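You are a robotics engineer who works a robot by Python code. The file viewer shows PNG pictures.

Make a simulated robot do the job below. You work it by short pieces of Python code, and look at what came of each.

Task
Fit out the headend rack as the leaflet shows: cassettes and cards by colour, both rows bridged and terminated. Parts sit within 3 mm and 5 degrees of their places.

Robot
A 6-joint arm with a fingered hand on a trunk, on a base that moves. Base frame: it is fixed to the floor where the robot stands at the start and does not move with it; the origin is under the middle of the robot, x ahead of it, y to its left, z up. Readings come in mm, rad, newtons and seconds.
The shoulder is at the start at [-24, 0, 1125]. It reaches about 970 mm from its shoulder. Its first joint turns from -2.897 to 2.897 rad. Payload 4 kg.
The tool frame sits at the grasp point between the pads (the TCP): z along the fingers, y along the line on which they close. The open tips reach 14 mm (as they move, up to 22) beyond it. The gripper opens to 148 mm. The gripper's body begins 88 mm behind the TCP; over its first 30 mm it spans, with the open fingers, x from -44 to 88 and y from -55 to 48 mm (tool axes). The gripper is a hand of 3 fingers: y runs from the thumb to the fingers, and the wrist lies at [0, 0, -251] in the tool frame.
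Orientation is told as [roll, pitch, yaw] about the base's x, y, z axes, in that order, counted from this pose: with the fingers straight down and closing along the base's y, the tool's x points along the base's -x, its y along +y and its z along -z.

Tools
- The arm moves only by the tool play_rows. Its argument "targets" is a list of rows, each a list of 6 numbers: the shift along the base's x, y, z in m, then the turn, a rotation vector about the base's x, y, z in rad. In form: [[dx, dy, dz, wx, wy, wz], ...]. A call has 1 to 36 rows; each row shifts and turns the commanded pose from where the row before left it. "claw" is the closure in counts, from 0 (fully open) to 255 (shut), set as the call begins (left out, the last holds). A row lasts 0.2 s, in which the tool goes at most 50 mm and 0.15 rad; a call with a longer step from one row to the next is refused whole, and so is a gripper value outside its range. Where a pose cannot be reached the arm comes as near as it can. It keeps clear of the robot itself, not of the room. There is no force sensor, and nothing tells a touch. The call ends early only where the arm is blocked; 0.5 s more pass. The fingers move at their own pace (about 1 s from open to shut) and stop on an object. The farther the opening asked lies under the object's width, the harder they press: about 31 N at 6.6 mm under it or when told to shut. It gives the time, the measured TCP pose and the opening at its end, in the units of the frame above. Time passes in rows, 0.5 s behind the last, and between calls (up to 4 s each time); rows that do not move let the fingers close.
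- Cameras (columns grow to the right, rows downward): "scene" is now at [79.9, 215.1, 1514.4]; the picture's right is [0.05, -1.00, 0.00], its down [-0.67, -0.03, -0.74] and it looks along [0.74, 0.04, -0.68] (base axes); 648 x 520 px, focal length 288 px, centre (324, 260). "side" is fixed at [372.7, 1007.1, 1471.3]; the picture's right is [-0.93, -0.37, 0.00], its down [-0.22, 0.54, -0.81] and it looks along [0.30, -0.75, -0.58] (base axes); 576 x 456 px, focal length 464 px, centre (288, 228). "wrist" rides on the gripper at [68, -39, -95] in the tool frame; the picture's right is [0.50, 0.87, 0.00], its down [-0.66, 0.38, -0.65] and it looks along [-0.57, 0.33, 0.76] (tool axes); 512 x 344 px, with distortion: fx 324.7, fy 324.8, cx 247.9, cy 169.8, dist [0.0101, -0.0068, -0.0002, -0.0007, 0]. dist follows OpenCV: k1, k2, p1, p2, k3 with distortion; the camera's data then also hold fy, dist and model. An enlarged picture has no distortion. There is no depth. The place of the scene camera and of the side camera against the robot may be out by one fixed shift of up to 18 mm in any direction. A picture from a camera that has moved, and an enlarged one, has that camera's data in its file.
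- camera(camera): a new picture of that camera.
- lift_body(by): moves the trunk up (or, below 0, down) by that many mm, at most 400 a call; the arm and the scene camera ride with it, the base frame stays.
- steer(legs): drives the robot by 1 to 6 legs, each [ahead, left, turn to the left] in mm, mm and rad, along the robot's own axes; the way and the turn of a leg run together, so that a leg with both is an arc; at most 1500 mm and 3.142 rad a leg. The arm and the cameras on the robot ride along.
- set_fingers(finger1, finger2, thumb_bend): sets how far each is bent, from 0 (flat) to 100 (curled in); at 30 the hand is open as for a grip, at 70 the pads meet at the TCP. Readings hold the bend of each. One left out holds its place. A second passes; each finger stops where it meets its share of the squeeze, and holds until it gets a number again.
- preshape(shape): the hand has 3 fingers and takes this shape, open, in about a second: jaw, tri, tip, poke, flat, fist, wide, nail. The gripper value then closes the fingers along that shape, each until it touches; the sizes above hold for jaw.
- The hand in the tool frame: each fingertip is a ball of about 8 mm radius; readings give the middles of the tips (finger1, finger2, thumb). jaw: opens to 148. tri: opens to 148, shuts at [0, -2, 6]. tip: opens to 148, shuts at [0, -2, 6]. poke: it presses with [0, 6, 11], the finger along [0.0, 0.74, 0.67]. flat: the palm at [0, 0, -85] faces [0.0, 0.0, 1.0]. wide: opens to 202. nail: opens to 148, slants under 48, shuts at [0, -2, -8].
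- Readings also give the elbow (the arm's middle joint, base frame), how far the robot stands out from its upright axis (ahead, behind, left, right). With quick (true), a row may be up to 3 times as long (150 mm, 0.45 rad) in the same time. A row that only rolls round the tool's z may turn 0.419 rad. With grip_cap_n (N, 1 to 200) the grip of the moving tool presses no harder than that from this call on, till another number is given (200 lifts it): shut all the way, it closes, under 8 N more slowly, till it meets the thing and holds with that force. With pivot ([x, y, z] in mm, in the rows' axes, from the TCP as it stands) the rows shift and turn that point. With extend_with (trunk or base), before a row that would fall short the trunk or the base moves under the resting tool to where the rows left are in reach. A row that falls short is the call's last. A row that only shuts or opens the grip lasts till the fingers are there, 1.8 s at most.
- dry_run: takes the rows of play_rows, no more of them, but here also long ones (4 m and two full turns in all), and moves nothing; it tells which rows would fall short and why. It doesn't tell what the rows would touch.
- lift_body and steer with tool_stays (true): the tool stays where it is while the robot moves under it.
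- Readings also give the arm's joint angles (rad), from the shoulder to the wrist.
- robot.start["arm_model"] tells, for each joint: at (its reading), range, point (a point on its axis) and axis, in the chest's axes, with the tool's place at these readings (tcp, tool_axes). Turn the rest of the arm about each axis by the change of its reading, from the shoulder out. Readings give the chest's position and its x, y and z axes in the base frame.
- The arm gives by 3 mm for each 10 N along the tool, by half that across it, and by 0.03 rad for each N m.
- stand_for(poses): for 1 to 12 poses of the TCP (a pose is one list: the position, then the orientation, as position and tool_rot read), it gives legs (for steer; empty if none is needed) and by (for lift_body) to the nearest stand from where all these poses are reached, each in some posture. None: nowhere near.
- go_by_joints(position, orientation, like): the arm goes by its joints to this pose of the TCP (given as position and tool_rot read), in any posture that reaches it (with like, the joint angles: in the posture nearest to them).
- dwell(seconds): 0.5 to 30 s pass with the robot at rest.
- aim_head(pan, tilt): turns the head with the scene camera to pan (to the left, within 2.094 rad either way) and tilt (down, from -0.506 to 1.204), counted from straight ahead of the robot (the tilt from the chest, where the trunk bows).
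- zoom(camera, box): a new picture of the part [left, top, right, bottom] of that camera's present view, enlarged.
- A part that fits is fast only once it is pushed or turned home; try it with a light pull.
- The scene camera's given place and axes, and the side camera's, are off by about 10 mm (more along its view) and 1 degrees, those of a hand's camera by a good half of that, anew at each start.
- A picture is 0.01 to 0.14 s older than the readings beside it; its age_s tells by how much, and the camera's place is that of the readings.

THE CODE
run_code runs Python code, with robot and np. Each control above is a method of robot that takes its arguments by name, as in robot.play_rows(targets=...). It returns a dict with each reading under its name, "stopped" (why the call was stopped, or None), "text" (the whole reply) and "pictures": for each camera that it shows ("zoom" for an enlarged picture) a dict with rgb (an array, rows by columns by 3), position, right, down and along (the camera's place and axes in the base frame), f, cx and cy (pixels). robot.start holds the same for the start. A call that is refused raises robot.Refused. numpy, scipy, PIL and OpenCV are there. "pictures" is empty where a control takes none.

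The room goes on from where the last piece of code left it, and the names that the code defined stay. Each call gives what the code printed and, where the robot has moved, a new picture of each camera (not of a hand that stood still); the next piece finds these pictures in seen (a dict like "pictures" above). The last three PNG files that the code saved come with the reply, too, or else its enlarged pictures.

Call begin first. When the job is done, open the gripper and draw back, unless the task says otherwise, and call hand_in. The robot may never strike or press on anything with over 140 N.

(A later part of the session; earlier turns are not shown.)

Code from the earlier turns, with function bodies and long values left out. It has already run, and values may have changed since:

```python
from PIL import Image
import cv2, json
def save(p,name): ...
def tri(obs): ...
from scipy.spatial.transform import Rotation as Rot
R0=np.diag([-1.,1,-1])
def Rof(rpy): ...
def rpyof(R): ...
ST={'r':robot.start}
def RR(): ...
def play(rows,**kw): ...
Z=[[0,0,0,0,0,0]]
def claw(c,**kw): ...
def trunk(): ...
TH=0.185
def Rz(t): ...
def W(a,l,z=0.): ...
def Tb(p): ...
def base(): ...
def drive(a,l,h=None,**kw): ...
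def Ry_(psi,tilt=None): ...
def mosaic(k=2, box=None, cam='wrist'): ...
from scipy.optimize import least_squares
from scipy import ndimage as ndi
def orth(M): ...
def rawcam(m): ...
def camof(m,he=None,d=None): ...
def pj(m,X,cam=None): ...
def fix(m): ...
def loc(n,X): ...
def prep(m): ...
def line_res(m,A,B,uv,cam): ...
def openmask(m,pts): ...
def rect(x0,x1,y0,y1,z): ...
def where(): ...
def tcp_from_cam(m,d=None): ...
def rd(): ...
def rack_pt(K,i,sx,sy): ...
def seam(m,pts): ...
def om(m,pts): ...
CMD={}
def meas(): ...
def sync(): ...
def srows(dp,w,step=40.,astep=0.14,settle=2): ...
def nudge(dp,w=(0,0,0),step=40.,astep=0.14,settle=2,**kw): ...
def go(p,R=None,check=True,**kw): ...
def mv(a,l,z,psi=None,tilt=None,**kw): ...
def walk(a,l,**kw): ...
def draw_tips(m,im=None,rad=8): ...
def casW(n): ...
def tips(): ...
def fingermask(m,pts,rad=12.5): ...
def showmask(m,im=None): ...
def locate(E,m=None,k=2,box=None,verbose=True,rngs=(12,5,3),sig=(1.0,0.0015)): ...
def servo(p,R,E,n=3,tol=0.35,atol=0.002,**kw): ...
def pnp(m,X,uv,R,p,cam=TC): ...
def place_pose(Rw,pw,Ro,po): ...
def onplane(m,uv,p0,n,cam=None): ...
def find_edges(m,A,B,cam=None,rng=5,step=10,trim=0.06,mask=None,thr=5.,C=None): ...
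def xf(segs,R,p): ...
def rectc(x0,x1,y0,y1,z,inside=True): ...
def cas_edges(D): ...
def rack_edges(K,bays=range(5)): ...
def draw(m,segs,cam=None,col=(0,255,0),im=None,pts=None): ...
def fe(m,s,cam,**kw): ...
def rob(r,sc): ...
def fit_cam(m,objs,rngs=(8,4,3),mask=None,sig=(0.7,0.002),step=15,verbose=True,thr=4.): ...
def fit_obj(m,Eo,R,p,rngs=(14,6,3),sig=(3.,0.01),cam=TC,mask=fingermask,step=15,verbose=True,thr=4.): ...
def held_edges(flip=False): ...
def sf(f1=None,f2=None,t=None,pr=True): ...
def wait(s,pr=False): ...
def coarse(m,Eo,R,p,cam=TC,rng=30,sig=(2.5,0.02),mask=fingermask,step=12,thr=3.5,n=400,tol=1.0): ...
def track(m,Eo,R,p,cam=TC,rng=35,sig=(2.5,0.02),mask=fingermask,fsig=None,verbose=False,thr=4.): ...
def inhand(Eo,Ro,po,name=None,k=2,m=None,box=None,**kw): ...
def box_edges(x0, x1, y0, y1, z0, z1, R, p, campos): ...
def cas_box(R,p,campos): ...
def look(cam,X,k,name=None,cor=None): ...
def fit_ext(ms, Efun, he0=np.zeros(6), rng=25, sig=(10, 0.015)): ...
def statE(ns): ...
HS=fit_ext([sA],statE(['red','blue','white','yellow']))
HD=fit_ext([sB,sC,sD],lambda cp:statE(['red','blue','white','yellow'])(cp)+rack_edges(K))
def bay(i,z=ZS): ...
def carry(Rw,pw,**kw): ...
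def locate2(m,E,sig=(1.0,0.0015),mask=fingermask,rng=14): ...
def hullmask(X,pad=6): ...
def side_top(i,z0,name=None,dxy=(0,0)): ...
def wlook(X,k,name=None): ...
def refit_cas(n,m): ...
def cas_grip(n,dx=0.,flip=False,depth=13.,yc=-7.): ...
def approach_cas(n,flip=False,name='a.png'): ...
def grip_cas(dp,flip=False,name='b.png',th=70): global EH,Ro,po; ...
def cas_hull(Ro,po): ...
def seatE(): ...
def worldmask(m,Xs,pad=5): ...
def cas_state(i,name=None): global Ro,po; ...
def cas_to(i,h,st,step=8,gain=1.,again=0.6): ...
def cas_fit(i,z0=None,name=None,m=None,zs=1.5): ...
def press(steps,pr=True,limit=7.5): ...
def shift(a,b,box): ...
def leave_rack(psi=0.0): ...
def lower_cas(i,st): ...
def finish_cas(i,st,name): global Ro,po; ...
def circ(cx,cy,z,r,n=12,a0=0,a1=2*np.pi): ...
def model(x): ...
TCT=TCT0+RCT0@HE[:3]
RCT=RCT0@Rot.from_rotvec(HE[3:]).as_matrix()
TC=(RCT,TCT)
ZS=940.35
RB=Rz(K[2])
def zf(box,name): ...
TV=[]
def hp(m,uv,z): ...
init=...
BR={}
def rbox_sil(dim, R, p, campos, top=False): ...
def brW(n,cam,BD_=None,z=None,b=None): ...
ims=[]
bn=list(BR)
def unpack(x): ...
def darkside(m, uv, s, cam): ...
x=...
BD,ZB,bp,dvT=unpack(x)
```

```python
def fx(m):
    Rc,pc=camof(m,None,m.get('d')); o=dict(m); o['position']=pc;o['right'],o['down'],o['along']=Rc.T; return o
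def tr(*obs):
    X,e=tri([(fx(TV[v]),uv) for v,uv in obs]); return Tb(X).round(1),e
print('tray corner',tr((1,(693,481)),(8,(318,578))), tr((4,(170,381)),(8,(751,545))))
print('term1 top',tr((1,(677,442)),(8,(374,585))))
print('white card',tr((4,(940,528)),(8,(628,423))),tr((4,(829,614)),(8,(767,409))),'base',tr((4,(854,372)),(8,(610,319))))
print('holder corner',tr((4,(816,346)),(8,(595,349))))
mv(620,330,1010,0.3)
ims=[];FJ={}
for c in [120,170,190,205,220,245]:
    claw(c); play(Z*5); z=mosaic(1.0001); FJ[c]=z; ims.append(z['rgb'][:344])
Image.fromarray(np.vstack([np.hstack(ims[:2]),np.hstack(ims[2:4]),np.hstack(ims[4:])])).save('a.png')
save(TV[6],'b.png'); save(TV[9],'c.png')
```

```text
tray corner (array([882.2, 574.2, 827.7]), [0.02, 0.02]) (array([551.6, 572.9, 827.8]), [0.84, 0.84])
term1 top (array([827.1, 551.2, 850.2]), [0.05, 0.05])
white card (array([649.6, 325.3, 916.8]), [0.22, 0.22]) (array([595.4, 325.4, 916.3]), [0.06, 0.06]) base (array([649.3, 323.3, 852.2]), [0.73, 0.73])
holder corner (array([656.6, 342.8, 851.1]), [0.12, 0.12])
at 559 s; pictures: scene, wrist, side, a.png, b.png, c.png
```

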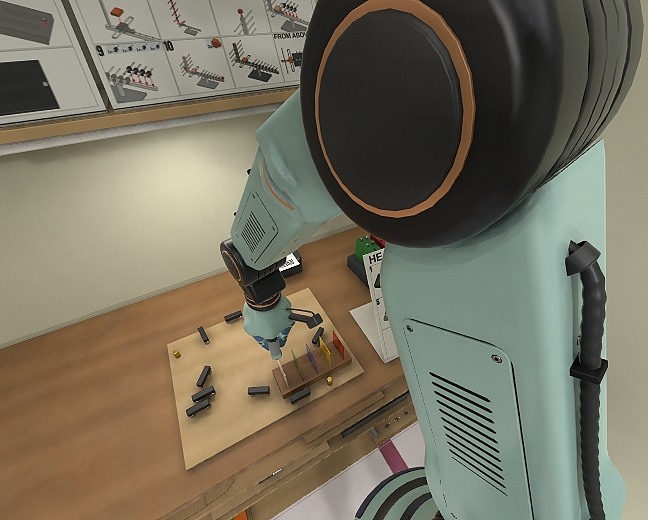

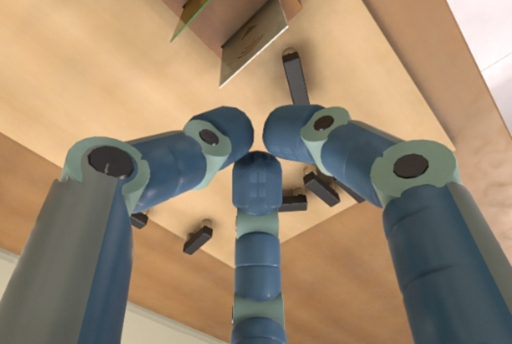

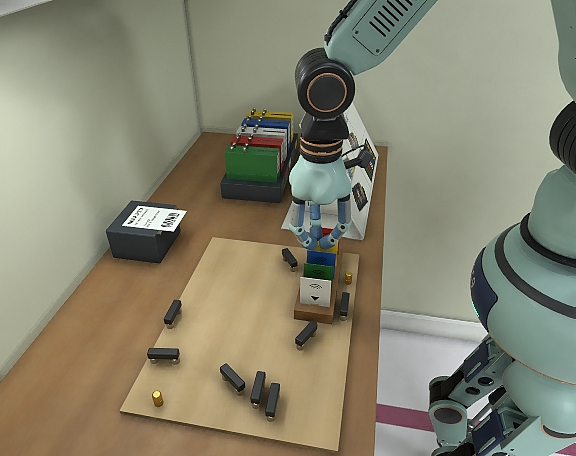

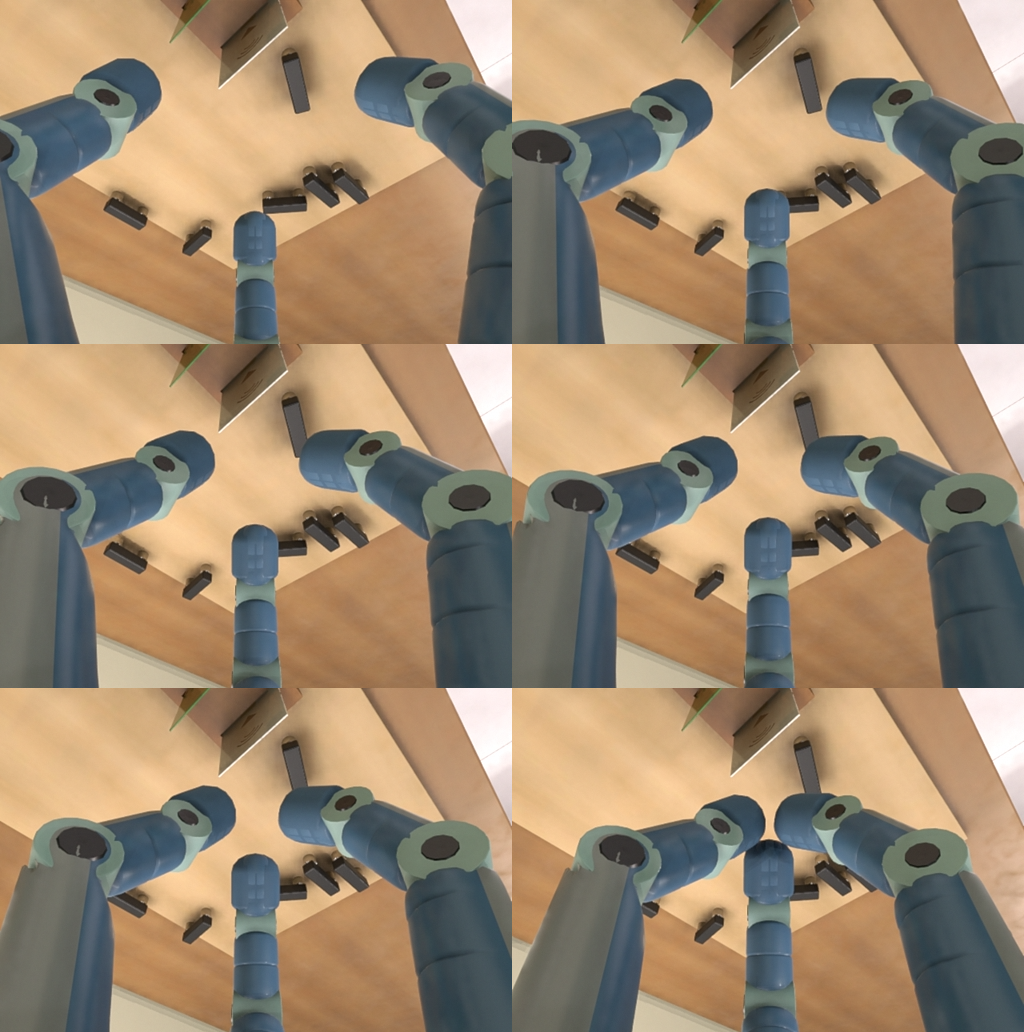

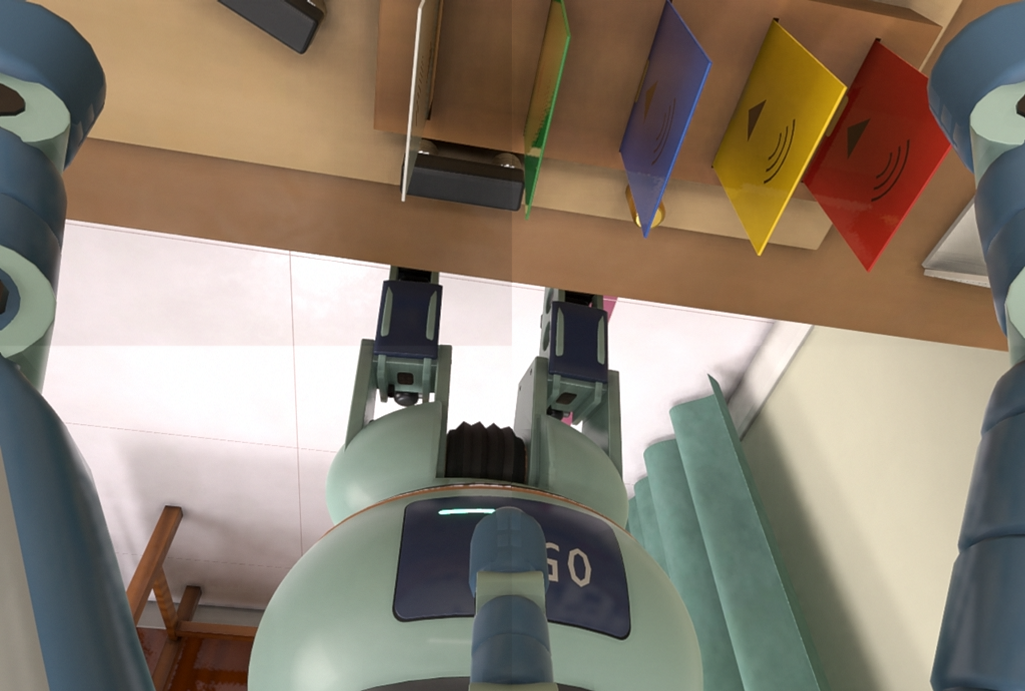

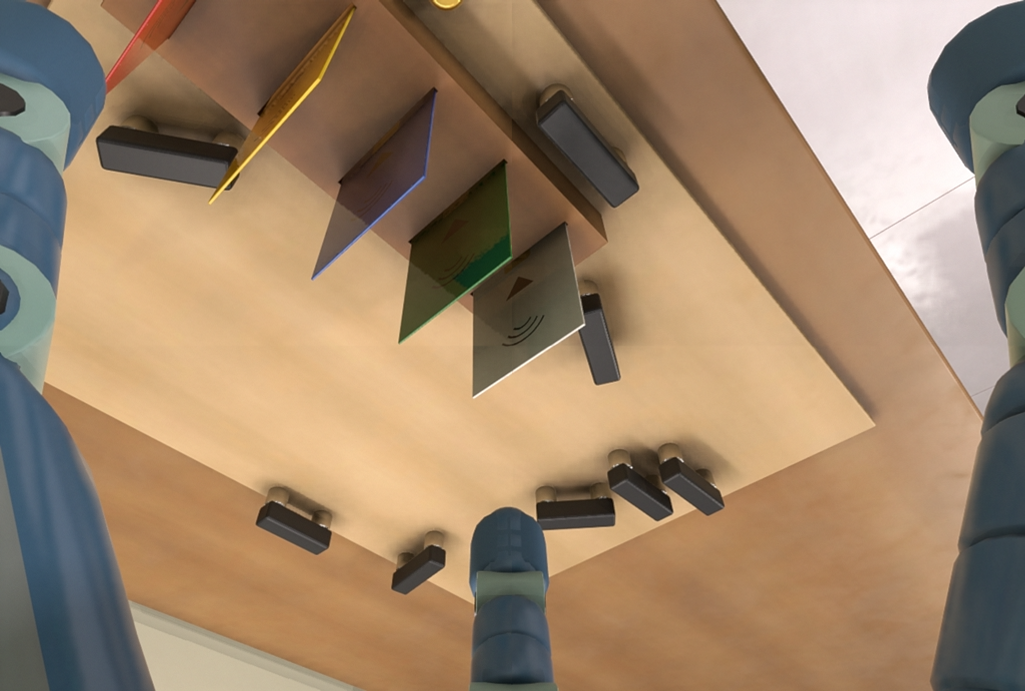

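```python
ZT=827.8
for c,d1,d2 in [(120,(108,97),None),(170,(149,113),(28,147)),(190,(163,120),(48,149)),(205,(176,124),(64,152)),(220,(187,129),(81,154)),(245,(208,138),(109,162))]:
    m=FJ[c]; print(c,m['tips'][2],[onplane(m,d,np.array([10.,0,0]),np.array([1.,0,0]),TC).round(1) for d in (d1,d2) if d])
print('holder',[Tb(hp(TV[9],uv,851.5)).round(1) for uv in [(606,241),(375,0),(103,8)]],[Tb(hp(TV[6],uv,851.5)).round(1) for uv in [(374,128),(940,25)]])
print('cards top',[[Tb(hp(TV[6],uv,916.5)).round(1) for uv in p] for p in [((404,199),),((528,218),(570,35)),((645,238),(711,60)),((760,255),(846,88)),((869,270),)]])
print('term2',Tb(hp(TV[8],(819,91),850)),tr((8,(819,91)),(9,(446,0))))
```

```text
120 [  0.2 -46.9   6.3] [array([ 10. , -52.1, -16.4])]
170 [  0.1 -32.    6.4] [array([ 10. , -41.3, -15.2]), array([ 10. , -59. , -42.7])]
190 [ -0.1 -27.2   5.3] [array([ 10. , -37.2, -15.5]), array([ 10. , -56. , -41.4])]
205 [ -0.2 -21.4   5.9] [array([ 10. , -33.5, -14.6]), array([ 10. , -53.3, -40.6])]
220 [ -0.1 -18.2   6. ] [array([ 10. , -30.1, -14.6]), array([ 10. , -50.4, -39.3])]
245 [ -0.7 -10.7   5.6] [array([ 10. , -23.4, -14.3]), array([ 10. , -44.8, -38.5])]
holder [array([587.8, 342.4, 851.5]), array([588.4, 213.2, 851.5]), array([657.7, 152.6, 851.5])] [array([587.8, 342.9, 851.5]), array([658.1, 152.9, 851.5])]
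cards top [[array([596.3, 325.4, 916.5])], [array([596.3, 287.4, 916.5]), array([649.8, 287.7, 916.5])], [array([595.6, 249.8, 916.5]), array([650.1, 250.1, 916.5])], [array([595.9, 211.5, 916.5]), array([649.5, 211.8, 916.5])], [array([596.5, 174. , 916.5])]]
term2 [568.229 227.911 850.   ] (array([569.9, 228. , 852.9]), [1.37, 1.37])
at 559 s; pictures: none, as the robot has not moved
```

```python
FE=[np.array([.866,.5,0]),np.array([-.866,.5,0]),np.array([0,-1.,0])]
def finger_poly(r,e):
    dj=np.interp(r,[8,11,21,27,32,47,82],[21,23.4,33.5,37.4,41.3,52.1,77]); mj=np.interp(r,[8,11,21,27,32,47,82],[43,44.8,53.3,56,59,64,65])
    return [e*(r+2.2)+[0,0,5.5],e*dj+[0,0,-15],e*mj+[0,0,-40.5],e*35+[0,0,-90]]
def hand_pts(rs):
    C=[];Rad=[]
    for r,e in zip(rs,FE):
        p=finger_poly(r,e)
        for i in range(3): C+=list(np.linspace(p[i],p[i+1],8));Rad+=[10.5 if i<2 else 12]*8
    C+=[np.array([0,0,-135.]),np.array([67.5,-39,-105])];Rad+=[55,24]
    return np.array(C),np.array(Rad)
CARD={'white':325.4,'green':287.5,'blue':249.8,'yellow':211.6,'red':173.8}
TERM={'t1':W(827.1,551.2)[:2],'t2':W(568.5,228)[:2]}
PLACED=[]
def obstacles(skip=()):
    O={'holder':(Rz(TH),W(622.7,247.7,839.6),np.array([35,95,11.8]))}
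    for n,l in CARD.items(): O['card_'+n]=(Rz(TH),W(622.7,l,880),np.array([27,0.8,36.5]))
    for n,b in BR.items(): O[n]=(Rz(b[2]),np.r_[b[:2],ZB-13],np.array([25,7,13]))
    for n,t in TERM.items(): O[n]=(np.eye(3),np.r_[t,839],np.array([6.5,6.5,11]))
    O['box']=(Rz(TH),W(960,200,860),np.array([55,70,40]))
    O['leaf']=(Rz(TH),W(625,-150,960),np.array([80,225,135]))
    return {k:v for k,v in O.items() if k not in skip}
def clearance(p,R,rs,O,n=2):
    C,Rad=hand_pts(rs);X=C@R.T+p;out=[]
    for k,(Ro_,c,h) in O.items():
        q=np.abs((X-c)@Ro_)-h; d=np.linalg.norm(np.maximum(q,0),axis=1)+np.minimum(q.max(1),0)-Rad; out.append((round(float(d.min()),1),k))
    return sorted(out)[:n]
def wrap(a): return (a+np.pi)%(2*np.pi)-np.pi
def br_grip(n,flip,yc=-2.5,zt_=0.):
    b=BR[n];R=Rof([0,0,b[2]+(np.pi if flip else 0)]); return np.r_[b[:2],ZB]-R@np.array([0,yc,zt_]),R
for n in BR:
    for flip in (0,1):
        p,R=br_grip(n,flip); print(n,flip,'psi %.2f'%wrap(BR[n][2]+np.pi*flip-TH),clearance(p,R,[30,30,24],obstacles([n])))
```

```text
mid 0 psi 1.60 [(-13.1, 'diag'), (-10.5, 'near')]
mid 1 psi -1.54 [(-15.3, 'near'), (9.9, 'diag')]
diag 0 psi 2.50 [(-9.4, 'mid'), (14.8, 'near')]
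diag 1 psi -0.65 [(10.4, 'mid'), (40.9, 'near')]
c 0 psi -2.99 [(31.3, 't1'), (40.4, 'd')]
c 1 psi 0.15 [(26.1, 'd'), (44.9, 't1')]
d 0 psi 1.57 [(38.3, 'c'), (51.2, 'box')]
d 1 psi -1.57 [(47.0, 'c'), (52.3, 'box')]
near 0 psi -1.53 [(-10.9, 'mid'), (17.6, 'diag')]
near 1 psi 1.61 [(-15.2, 'mid'), (14.8, 'diag')]
e 0 psi -2.01 [(-8.2, 'card_white'), (0.5, 'holder')]
e 1 psi 1.13 [(16.8, 'holder'), (20.2, 'card_white')]
f 0 psi 1.58 [(-13.5, 'holder'), (5.9, 'card_white')]
f 1 psi -1.57 [(-10.9, 'holder'), (-6.1, 'card_blue')]
g 0 psi 2.20 [(-10.8, 'card_yellow'), (-6.9, 'holder')]
g 1 psi -0.94 [(-4.3, 'card_red'), (4.3, 'holder')]
at 559 s; pictures: none, as the robot has not moved
```

```python
BD=np.array([49.8,13.8,13.9,1.9])
def br_grip(n,flip,yc=-4.0,zt_=0.):
    b=BR[n];R=Rof([0,0,b[2]+(np.pi if flip else 0)]); return np.r_[b[:2],ZB]-R@np.array([0,yc,zt_]),R
def sock_sil(R,p,campos,r=6.5,zb=-26.):
    c=R.T@(campos-p);out=[]
    for sx in (-18,18):
        a=np.arctan2(c[1],c[0]-sx); out+=[(A,B,np.array([sx,0,zb])) for A,B in circ(sx,0,zb,r,6,a-1.2,a+1.2)]
    return out
def br_edges(R,p,cam=None):
    cam=TC if cam is None else cam
    return rbox_sil(BD,R,p,cam[1])
def br_track(m,R,p,cam=None,rng=30,sig=(2,0.02),mask=None,extra=None):
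    cam=TC if cam is None else cam; mask=(lambda m,q: fingermask(m,q,11.5)) if mask is None else mask
    for k in range(2):
        E=br_edges(R,p,cam)+(extra(R,p) if extra else [])
        R,p=coarse(m,E,R,p,cam,rng if k==0 else 10,sig if k==0 else (np.array(sig[0])/3,np.array(sig[1])/3),mask,step=7,tol=1.3,n=400 if k==0 else 100)
    E=[s[:2] for s in br_edges(R,p,cam)+(extra(R,p) if extra else [])]
    R,p=fit_obj(m,E,R,p,rngs=(3,2.5),sig=sig,cam=cam,mask=mask,verbose=False,step=7)
    return R,p
def br_align(n,p_rel,R_des_fun,iters=2,tol=0.5,name='a.png'):
    """p_rel: function giving desired tcp pose from BR; returns remaining error"""
    pass
def br_see(n,k=2):
    m=mosaic(k,[130,0,386,172] if k==2 else None); pt,Rt=meas()
    Ro,po=br_track(m,Rt.T@Rz(BR[n][2]),Rt.T@(np.r_[BR[n][:2],ZB]-pt),sig=([2,2,0.5],[0.002,0.002,0.03]))
    pw=pt+Rt@po;Rw=Rt@Ro; old=BR[n].copy(); BR[n]=np.r_[pw[:2],old[2]+wrap(np.arctan2(Rw[1,0],Rw[0,0])-old[2])]
    print(n,'moved',(BR[n]-old).round(3),'z',pw[2].round(1),m['score'])
    return m,pt,Rt,Ro,po
def seam(m,pts):
    H_,W_=m['rgb'].shape[:2]
    return (abs(pts[:,0]-512)<7)|(abs(pts[:,1]-345.5)<7) if W_>1000 and W_<1040 else np.zeros(len(pts),bool)
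claw(184); play(Z*4,grip_cap_n=6)
p,R=br_grip('diag',1); go(p+[0,0,110],R); go(p+[0,0,28],R,step=20,settle=4)
m,pt,Rt,Ro,po=br_see('diag')
p,R=br_grip('diag',1); print(Tb(p+[0,0,28]-pt),Rot.from_matrix(R@Rt.T).as_rotvec(),tips())
Image.fromarray(draw_tips(m,draw(m,xf(br_edges(Ro,po)+sock_sil(Ro,po,TCT),Ro,po),TC))).save('a.png')
```

```text
diag moved [-0.007 -0.805  0.001] z 853.7 (63.0, 71)
[-0.707  2.608  0.703] [ 0.003 -0.002  0.004] r1 28.7 r2 29.6 rt 28.8 z [5.8 5.3 6. ] w 42.2
at 565 s; pictures: scene, wrist, side, a.png
```

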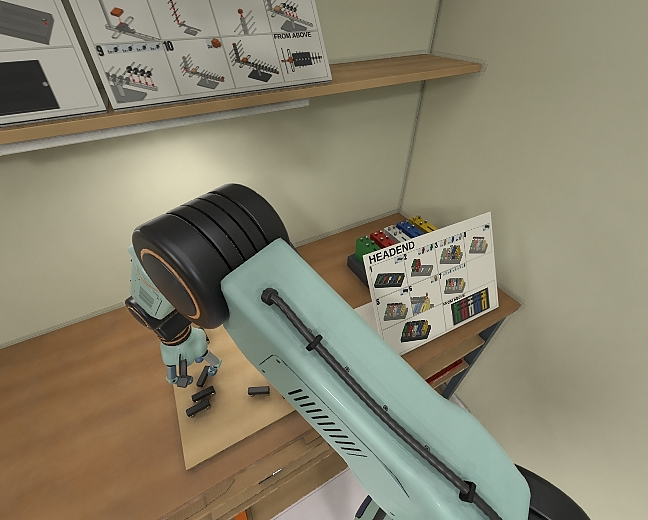

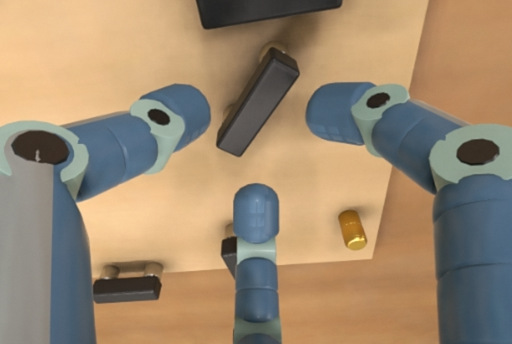

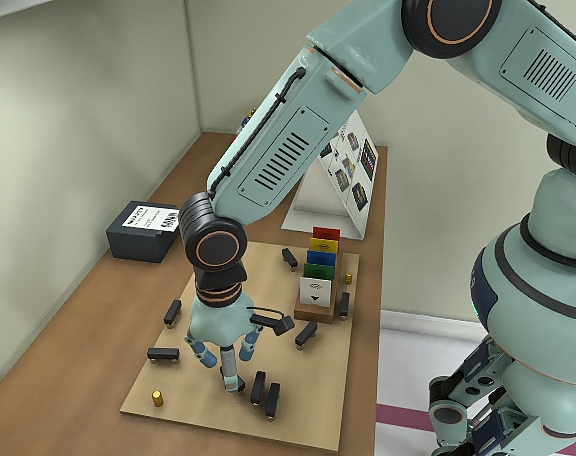

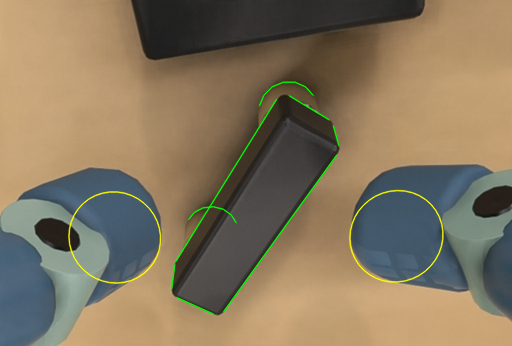

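```python
def wz(k=2.,c=(256,125)): return mosaic(k,[c[0]-1,c[1]-1,c[0]+1,c[1]+1])
def near_sock(R,p):
    s=sock_sil(R,p,TCT); c=R.T@(TCT-p); return s[6:] if c[0]>0 else s[:6]
def rv(Ro):
    Rn=R0 if (Ro@R0)[0,0]>0 else R0@Rz(np.pi); return (Rot.from_matrix(Ro@Rn.T).as_rotvec()*1000).round(0)
def br_hand(name=None,sig=(1.5,0.04),m=None,rng=25):
    global Ro,po
    m=wz() if m is None else m
    Ro,po=br_track(m,Ro,po,sig=sig,extra=near_sock,rng=rng)
    print('in hand',po.round(2),rv(Ro),m['score'],ST['r']['fingertips'])
    if name: Image.fromarray(cv2.resize(draw_tips(m,draw(m,xf(br_edges(Ro,po)+near_sock(Ro,po),Ro,po),TC,pts=m['pts'])),None,fx=1.6,fy=1.6,interpolation=cv2.INTER_CUBIC)).save(name)
    return m
nudge(p+[0,0,20]-pt,step=10,settle=3)
m,pt,Rt,Ro,po=br_see('diag'); p,R=br_grip('diag',1); print(Tb(p+[0,0,20]-pt))
dp=p-pt; nudge(np.r_[dp[:2]*0.6,dp[2]],step=8,settle=3)
po=np.array([0,-4,0.]); br_hand('a.png',sig=(1.5,0.004))
sf(62.5,62.5,62); sf(64.5,64.5,64.5); br_hand(sig=(1.5,0.02))
sf(64.5,64.5,70); wait(1,True); m=br_hand('b.png')
```

```text
diag moved [0.205 0.949 0.   ] z 853.8 (62.8, 72)
[ 0.257 -0.726  0.207]
in hand [ 1.11 -5.77 -0.05] [-2. -6. -2.] (73.9, 93) [[25.1, 13.9, 5.8], [-25.7, 14.7, 5.3], [-0.3, -28.8, 6.0]]
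sf 62.5 62.5 62 [[19.2, 12.4, 6.4], [-20.1, 11.6, 5.2], [-0.3, -23.1, 6.1]] [62.0, 62.0, 62.0] 25.2
sf 64.5 64.5 64.5 [[17.5, 10.2, 6.0], [-16.8, 10.3, 5.7], [-0.3, -18.7, 6.0]] [64.0, 63.0, 64.0] 18.9
in hand [ 1.1  -4.82  0.61] [-25. -27.   7.] (40.9, 52) [[17.5, 10.2, 6.0], [-16.8, 10.3, 5.7], [-0.3, -18.7, 6.0]]
sf 64.5 64.5 70 [[17.5, 10.2, 6.0], [-16.8, 10.3, 5.7], [0.1, -16.7, 9.0]] [64.0, 64.0, 68.0] 16.8
wait [[17.3, 9.5, 6.0], [-15.6, 10.7, 5.5], [0.1, -16.7, 9.0]] [64.0, 64.0, 68.0] 16.5
in hand [ 1.22 -4.7   0.77] [-79. -24.  -8.] (38.0, 49) [[17.3, 9.5, 6.0], [-15.6, 10.7, 5.5], [0.1, -16.7, 9.0]]
at 572 s; pictures: scene, wrist, side, a.png, b.png
```

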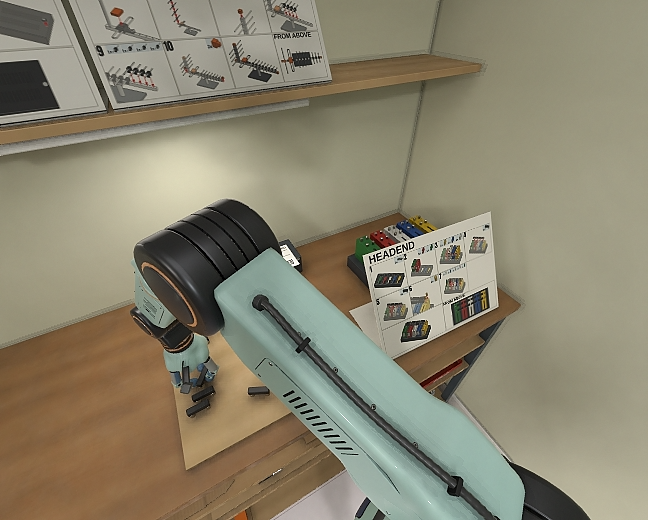

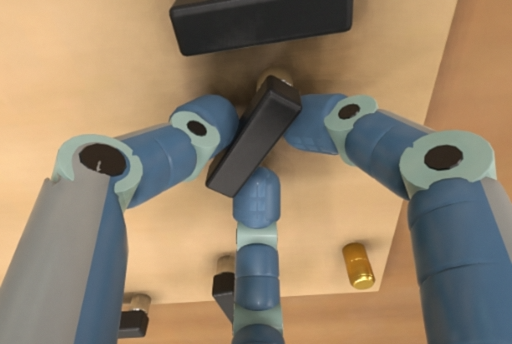

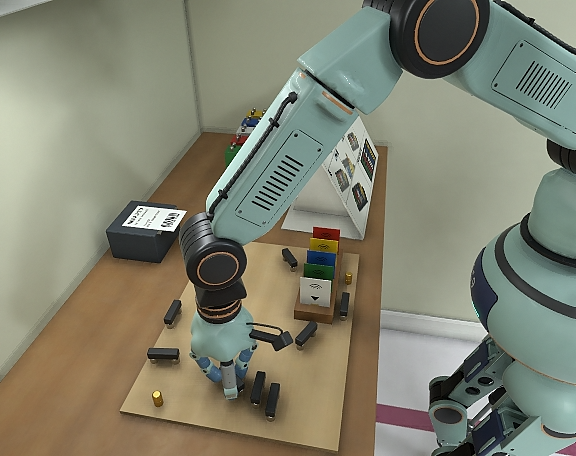

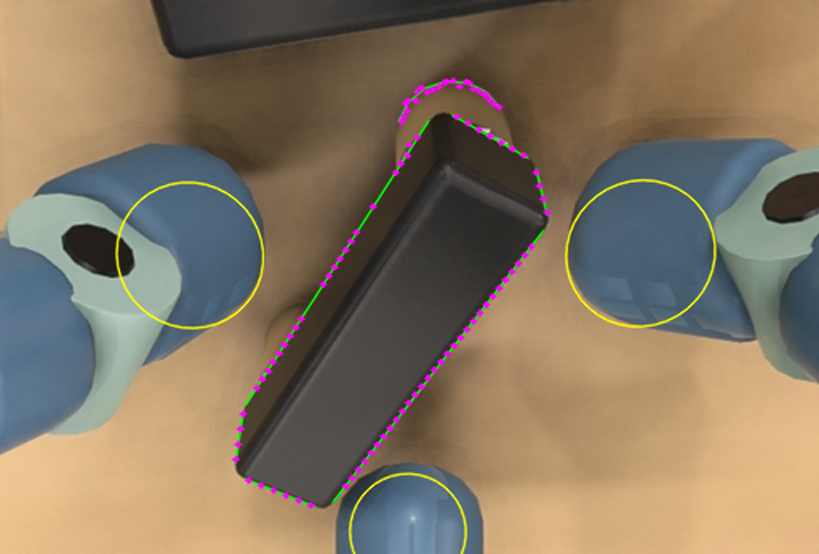

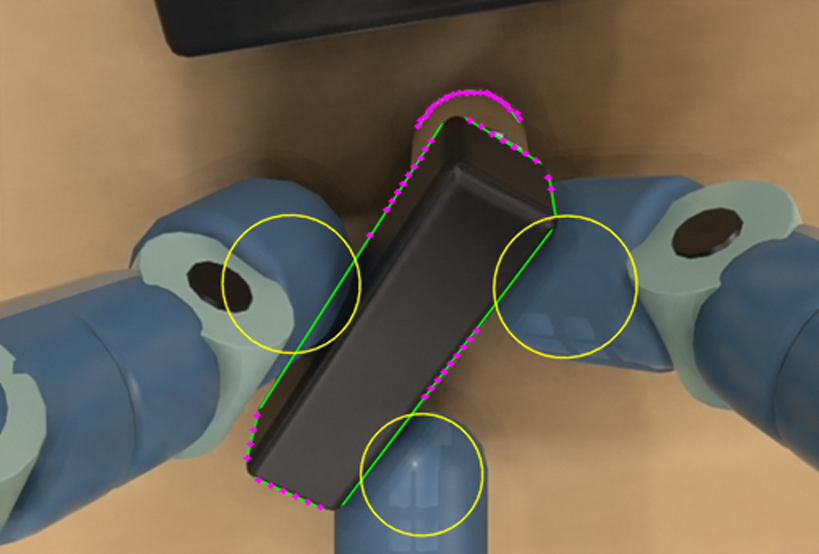

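```python
def fmask(which=(0,1,2),rad=11.):
    def f(m,pts):
        bad=seam(m,pts).copy()
        rays=np.c_[(pts[:,0]-m['cx'])/m['f'],(pts[:,1]-m['cy'])/m['f'],np.ones(len(pts))];rays/=np.linalg.norm(rays,axis=1)[:,None];rays=rays@RCT.T
        for k in which:
            t=m['tips'][k];e=FE[k];poly=finger_poly(t@e,e); poly[0]=poly[0]+[0,0,t[2]-6]; poly[1]=poly[1]+[0,0,0.8*(t[2]-6)]
            C=np.concatenate([np.linspace(poly[i],poly[i+1],8) for i in range(3)])-TCT
            al=rays@C.T; d2=(C**2).sum(1)[None]-al**2; bad|=((d2<rad**2)&(al>0)).any(1)
        return bad
    return f
def br_hand(name=None,sig=(1.5,0.04),m=None,rng=25,which=(2,)):
    global Ro,po
    m=wz() if m is None else m
    Ro,po=br_track(m,Ro,po,sig=sig,extra=near_sock,rng=rng,mask=fmask(which))
    print('in hand',po.round(2),rv(Ro),m['score'],ST['r']['fingertips'])
    if name: Image.fromarray(cv2.resize(draw(m,xf(br_edges(Ro,po)+near_sock(Ro,po),Ro,po),TC,pts=m['pts']),None,fx=1.6,fy=1.6,interpolation=cv2.INTER_CUBIC)).save(name)
    return m
br_hand(m=m)
nudge([0,0,12],step=5,settle=3); br_hand()
wait(3); m=br_hand('a.png'); print(m['eres'])
nudge([0,0,60],step=15,settle=3); m=br_hand()
pt,Rt=meas(); look('side',pt+[0,0,-5],6,name='b.png',cor=HD); look('scene',pt+[0,0,-5],6,name='c.png',cor=HS);
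```

```text
in hand [ 1.23 -4.6   0.71] [-72. -24.  -7.] (55.8, 73) [[17.3, 9.5, 6.0], [-15.6, 10.7, 5.5], [0.1, -16.7, 9.0]]
in hand [ 1.6  -5.77  0.1 ] [-145.   15.  -21.] (67.4, 75) [[17.3, 9.5, 6.0], [-15.6, 10.7, 5.5], [0.4, -17.3, 9.6]]
in hand [ 1.6  -5.78  0.09] [-147.   15.  -21.] (68.4, 75) [[17.3, 9.5, 6.0], [-15.6, 10.7, 5.5], [0.4, -17.3, 9.6]]
[(0, 30, -0.18), (1, 13, 0.15), (2, 6, -0.02), (3, 8, -0.19), (4, 3, 0.23), (5, 4, -0.8), (6, 4, 0.35), (7, 4, 0.08), (8, 4, -0.14), (9, 4, -0.16), (10, 4, 0.34), (11, 4, 0.95)]
in hand [ 1.62 -5.74  0.14] [-145.   10.  -20.] (67.9, 75) [[17.3, 9.5, 6.0], [-15.6, 10.7, 5.5], [0.4, -17.3, 9.6]]
at 579 s; pictures: scene, wrist, side, a.png, b.png, c.png
```

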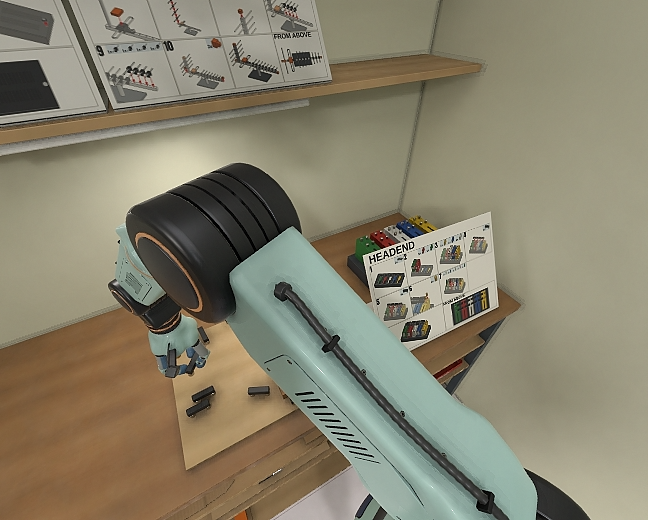

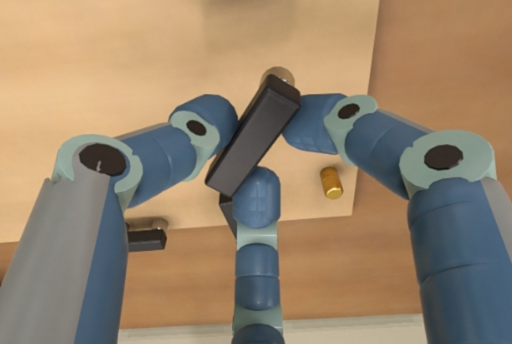

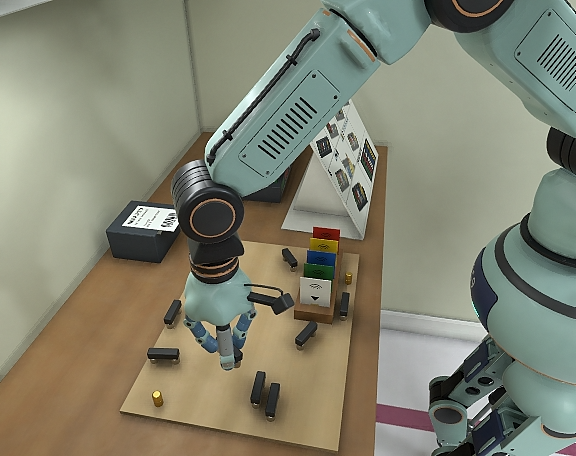

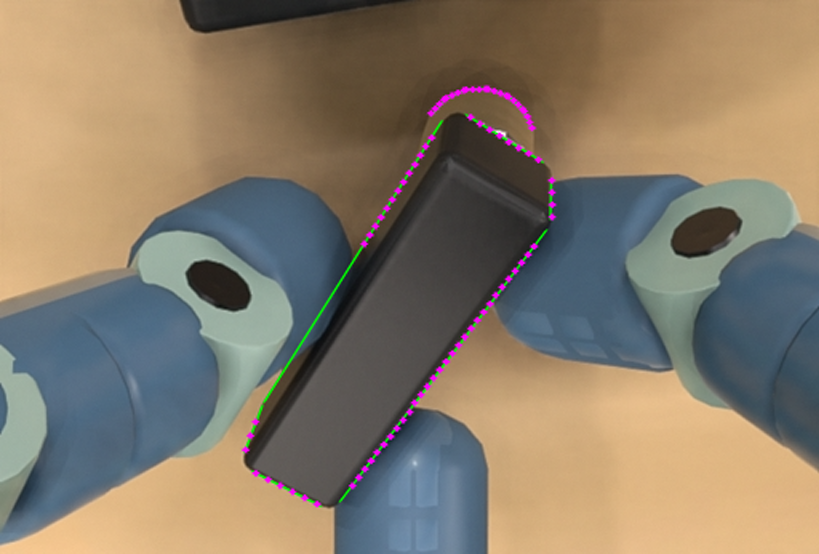

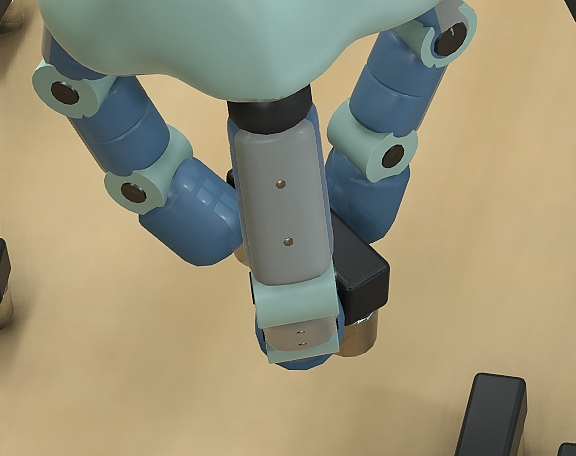

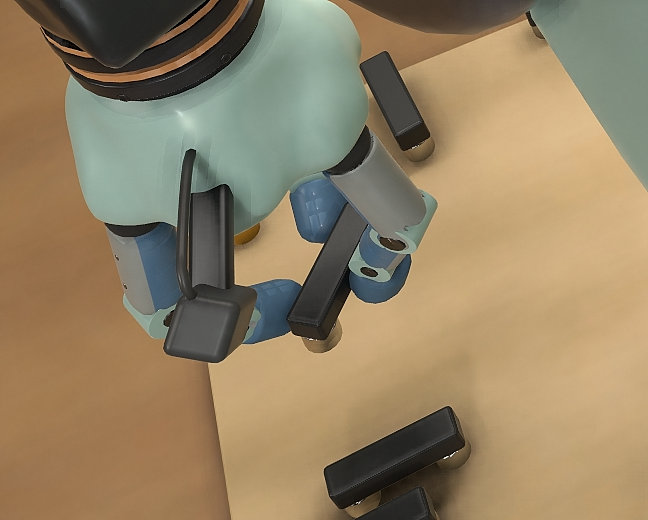

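```python
p,R=place_pose(Rz(TH-np.pi/2)@(R0.T@Ro),W(770,390,ZB+25),Ro,po); go(p,R,step=25,settle=3); where()
pt,Rt=meas(); m=br_hand(); low=min((pt+Rt@(po+Ro@np.array([sx*18+6.5*np.cos(a),6.5*np.sin(a),-26])))[2] for sx in (-1,1) for a in np.linspace(0,6.28,12))
nudge([0,0,ZT+0.2-low],step=6,settle=3); br_hand()
r=play(Z*6,claw=205,grip_cap_n=5); print(tips()); Ro=R0.copy(); br_hand('a.png',sig=(1.5,0.06))
for c in (220,228,236):
    r=play(Z*8,claw=c); print(c,tips()); br_hand()
m=br_hand('b.png')
```

```text
T [775.5 386.7 879.9] rpy [ 0.002 -0.004 -1.57 ] w 16.5 q [-0.26, 0.852, 0.0, 1.517, -0.03, 0.709, 0.281] t 581.1
in hand [ 1.54 -5.62  0.48] [-142.    4.  -17.] (59.8, 75) [[17.3, 9.5, 6.0], [-15.6, 10.7, 5.5], [0.4, -17.3, 9.6]]
in hand [ 1.33 -5.42  1.08] [-152.  -17.   -8.] (56.0, 74) [[17.3, 9.5, 6.0], [-15.6, 10.7, 5.5], [0.4, -17.3, 9.6]]
r1 22.6 r2 23.2 rt 22.7 z [5.7 5.4 6.1] w 28.8
in hand [ 1.69 -4.    0.73] [-19.  15. -15.] (70.2, 92) [[19.6, 11.2, 5.7], [-19.8, 12.0, 5.4], [0.0, -22.7, 6.1]]
220 r1 15.5 r2 15.5 rt 18.5 z [3.5 4.1 5.7] w 23.1
in hand [ 1.42 -4.96  1.3 ] [-14.  -6.  -4.] (58.7, 74) [[12.9, 8.6, 3.5], [-13.6, 7.5, 4.1], [-0.5, -18.5, 5.7]]
228 r1 15.5 r2 15.5 rt 18.5 z [3.5 4.1 5.7] w 23.1
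in hand [ 1.3  -4.92  1.71] [-38. -22.  -2.] (58.8, 74) [[12.9, 8.6, 3.5], [-13.6, 7.5, 4.1], [-0.5, -18.5, 5.7]]
236 r1 14.9 r2 14.2 rt 18.0 z [3.8 3.9 5.3] w 21.7
in hand [ 1.26 -5.4   1.66] [-71. -18.   2.] (57.3, 72) [[12.4, 8.3, 3.8], [-12.4, 7.0, 3.9], [0.0, -18.0, 5.3]]
in hand [ 1.26 -5.41  1.65] [-72. -18.   2.] (57.9, 71) [[12.4, 8.3, 3.8], [-12.4, 7.0, 3.9], [0.0, -18.0, 5.3]]
at 591 s; pictures: scene, wrist, side, a.png, b.png
```

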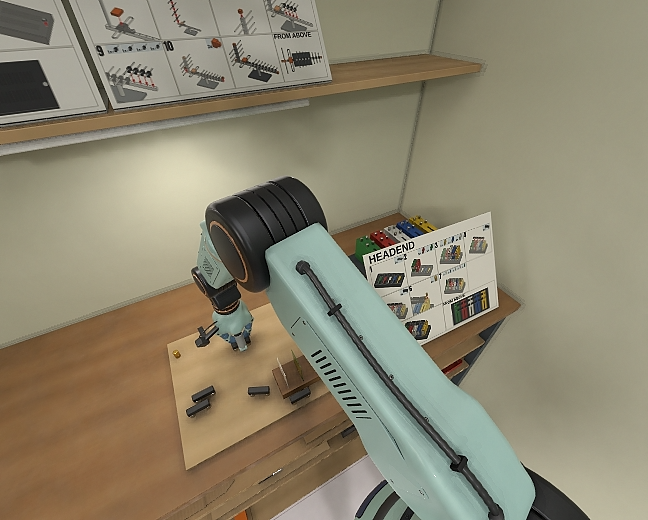

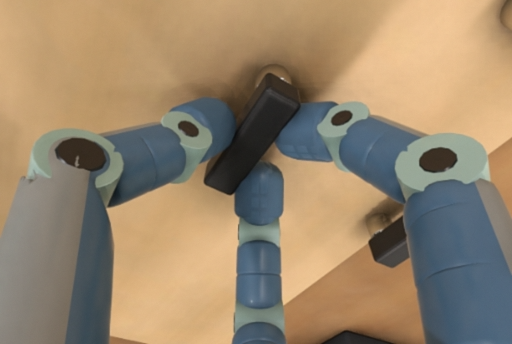

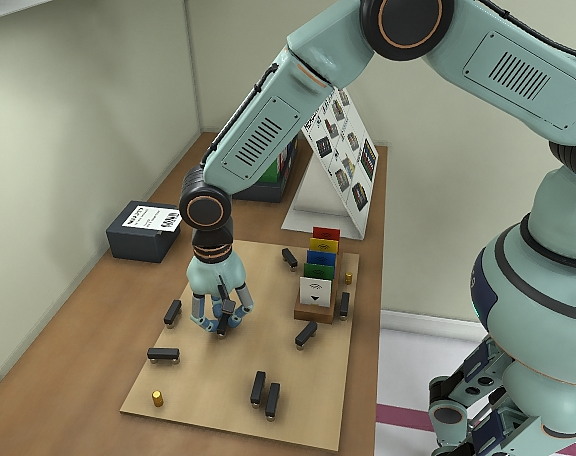

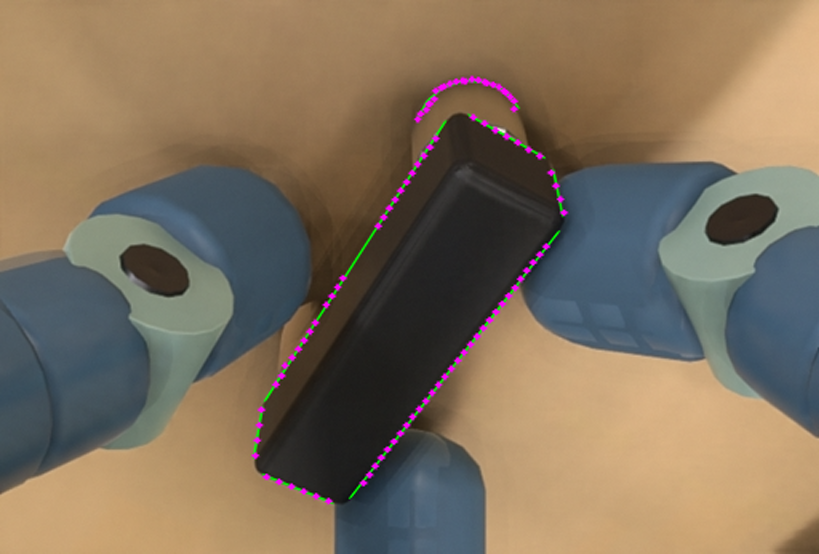

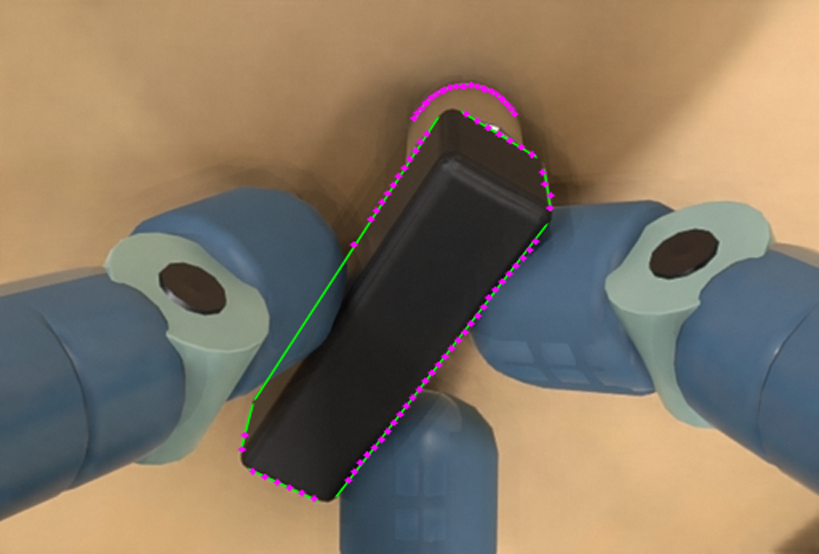

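```python
claw(184); play(Z*4,grip_cap_n=6)
Ro=R0.copy(); m=br_hand(sig=(2,0.02),which=())
pt,Rt=meas(); pw=pt+Rt@po;Rw=Rt@Ro; BR['diag']=np.r_[pw[:2],np.arctan2(Rw[1,0],Rw[0,0])]; print(Tb(pw))
def Rx(a): return Rot.from_rotvec([a,0,0]).as_matrix()
PRE=0.05
def br_grip(n,flip,yc=-4.0,zt_=-0.5):
    b=BR[n]; Rw=Rz(b[2]+(np.pi if flip else 0)); return place_pose(Rw,np.r_[b[:2],ZB],Rx(PRE)@R0,np.array([0,yc,zt_]))
p,R=br_grip('diag',0); nudge(p-pt,Rot.from_matrix(R@Rt.T).as_rotvec(),step=4,settle=3)
Ro=Rx(PRE)@R0; po=np.array([0,-4,-0.5]); br_hand(sig=(1.5,0.005),which=())
sf(62.5,62.5,62); sf(64.5,64.5,64.5); sf(64.5,64.5,67.5); wait(1,True); br_hand()
nudge([0,0,10],step=5,settle=3); br_hand(); wait(3); m=br_hand('a.png')
```

```text
in hand [ 1.53 -5.11  0.76] [-14.  13.   1.] (78.6, 92) [[24.0, 13.8, 6.4], [-24.4, 13.6, 5.3], [0.1, -27.9, 6.0]]
[773.421 388.906 853.264]
in hand [-0.33 -2.67  0.67] [43. -2.  3.] (73.9, 91) [[24.0, 13.8, 6.4], [-24.4, 13.6, 5.3], [0.1, -27.9, 6.0]]
sf 62.5 62.5 62 [[20.0, 12.1, 5.7], [-20.7, 12.1, 6.5], [0.2, -23.3, 6.3]] [62.0, 62.0, 62.0] 25.2
sf 64.5 64.5 64.5 [[17.4, 9.4, 6.2], [-17.0, 10.2, 6.2], [0.4, -20.0, 5.2]] [64.0, 64.0, 63.0] 18.9
sf 64.5 64.5 67.5 [[15.8, 10.2, 6.2], [-17.0, 10.5, 7.0], [-0.7, -15.8, 7.3]] [64.0, 64.0, 67.0] 15.8
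wait [[15.8, 10.2, 6.2], [-17.0, 10.5, 7.0], [-0.7, -15.8, 7.3]] [64.0, 64.0, 67.0] 15.8
in hand [-0.47 -2.67  1.83] [ 16. -33.   6.] (59.5, 72) [[15.8, 10.2, 6.2], [-17.0, 10.5, 7.0], [-0.7, -15.8, 7.3]]
in hand [-0.36 -3.15  1.08] [19. 20. -8.] (64.2, 70) [[15.8, 10.2, 6.2], [-17.0, 10.5, 7.0], [-0.7, -15.8, 7.3]]
in hand [-0.36 -3.15  1.08] [19. 20. -8.] (64.7, 70) [[15.8, 10.2, 6.2], [-17.0, 10.5, 7.0], [-0.7, -15.8, 7.3]]
at 603 s; pictures: scene, wrist, side, a.png
```

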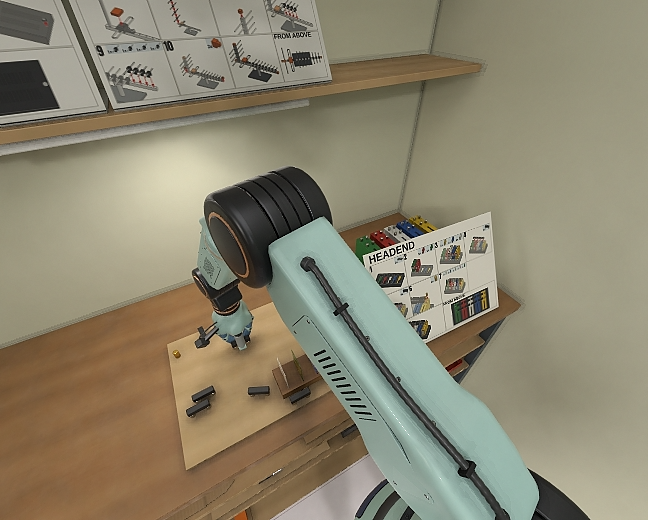

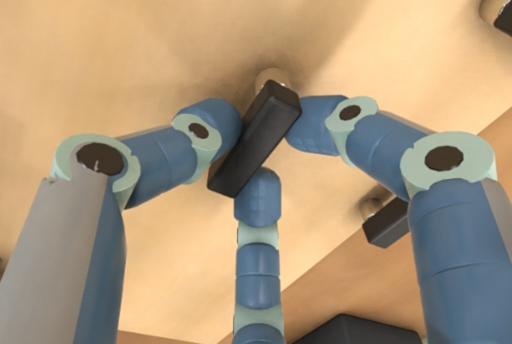

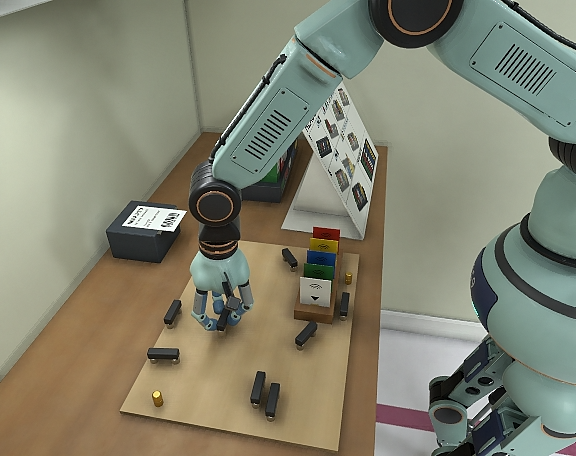

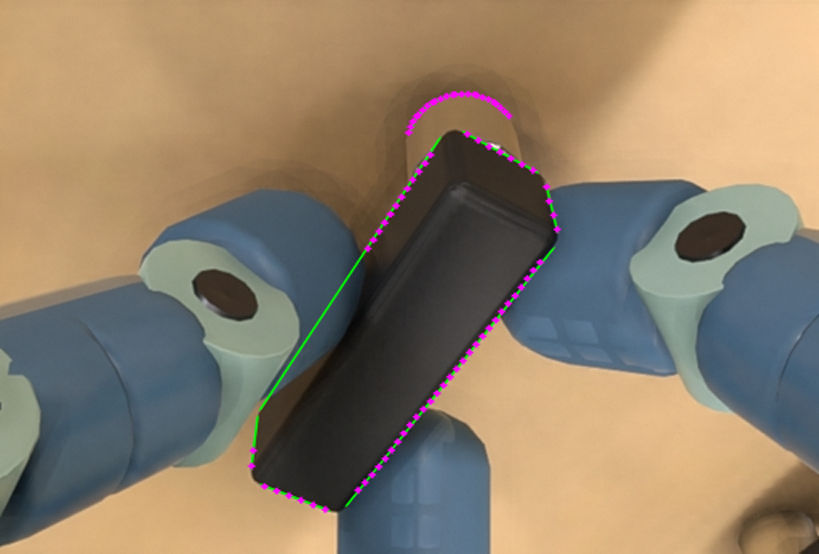

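```python
del BR['diag']
def base_T(): b=base(); return Tb([b[0],b[1],0])[:2]
def to_rack_stand(lb=-110,psi=None):
    p=Tb(CMD['p']); mv(p[0],p[1],max(p[2],990),step=25)
    dl=lb-base_T()[1]
    mv(720,230-dl,1030,psi,step=35); walk(238,lb)
def slot_pos(row,j,z):  # bridge j between cassettes j and j+1
    return (bay(j,z)+bay(j+1,z))/2+RB@[[48.,16.][row],0,0]
RBR=RB@Rz(-np.pi/2)
ZBS=ZS+26
to_rack_stand(-110,-1.57)
br_hand()
carry(RBR,W(840,100,1010),step=30); carry(RBR,slot_pos(0,0,1000),step=30); carry(RBR,slot_pos(0,0,ZBS+9+8),step=12,settle=4); where()
m=mosaic(2); br_hand(m=m)
def pinE(cs=range(5)):
    E=[]
    for i in cs:
        for px in (16,48):
            for sy in (-11,11): E+=xf(circ(px,sy,8.8,3.35,8),RB,bay(i,ZS))
    return E
def br_hull(R,p): return np.array([R@np.array([x,y,z])+p for x in (-25,25) for y in (-7,7) for z in (-26,0)])
pt,Rt=locate2(m,seatE(),mask=hullmask(br_hull(Ro,po))); print(m['d'],m['score'])
Image.fromarray(draw(m,seatE()+pinE(),camof(m,None,m['d']),im=draw(m,xf(br_edges(Ro,po)+near_sock(Ro,po),Ro,po),TC,col=(255,255,0)),pts=m['pts'])).save('a.png')
look('side',slot_pos(0,0,955),6,name='b.png',cor=HD);
```

```text
base [ 237.831 -106.16 ] 0.187 t 610.5
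in hand [-0.36 -3.15  1.06] [  8.  20. -11.] (65.0, 71) [[15.8, 10.2, 6.2], [-17.0, 10.5, 7.0], [-0.7, -15.8, 7.3]]
T [ 891.9 -108.2  985.5] rpy [ 0.007 -0.026 -1.549] w 15.7 q [0.003, 0.888, 0.0, 1.072, -0.026, 1.105, -0.009] t 617.6
in hand [-0.42 -3.32  1.09] [-16.  32. -16.] (56.6, 64) [[15.8, 10.2, 6.2], [-17.0, 10.5, 7.0], [-0.7, -15.8, 7.3]]
[-0.326 -0.71  -0.532  0.    -0.001  0.   ] (210.6, 228)
at 618 s; pictures: scene, wrist, side, a.png, b.png
```

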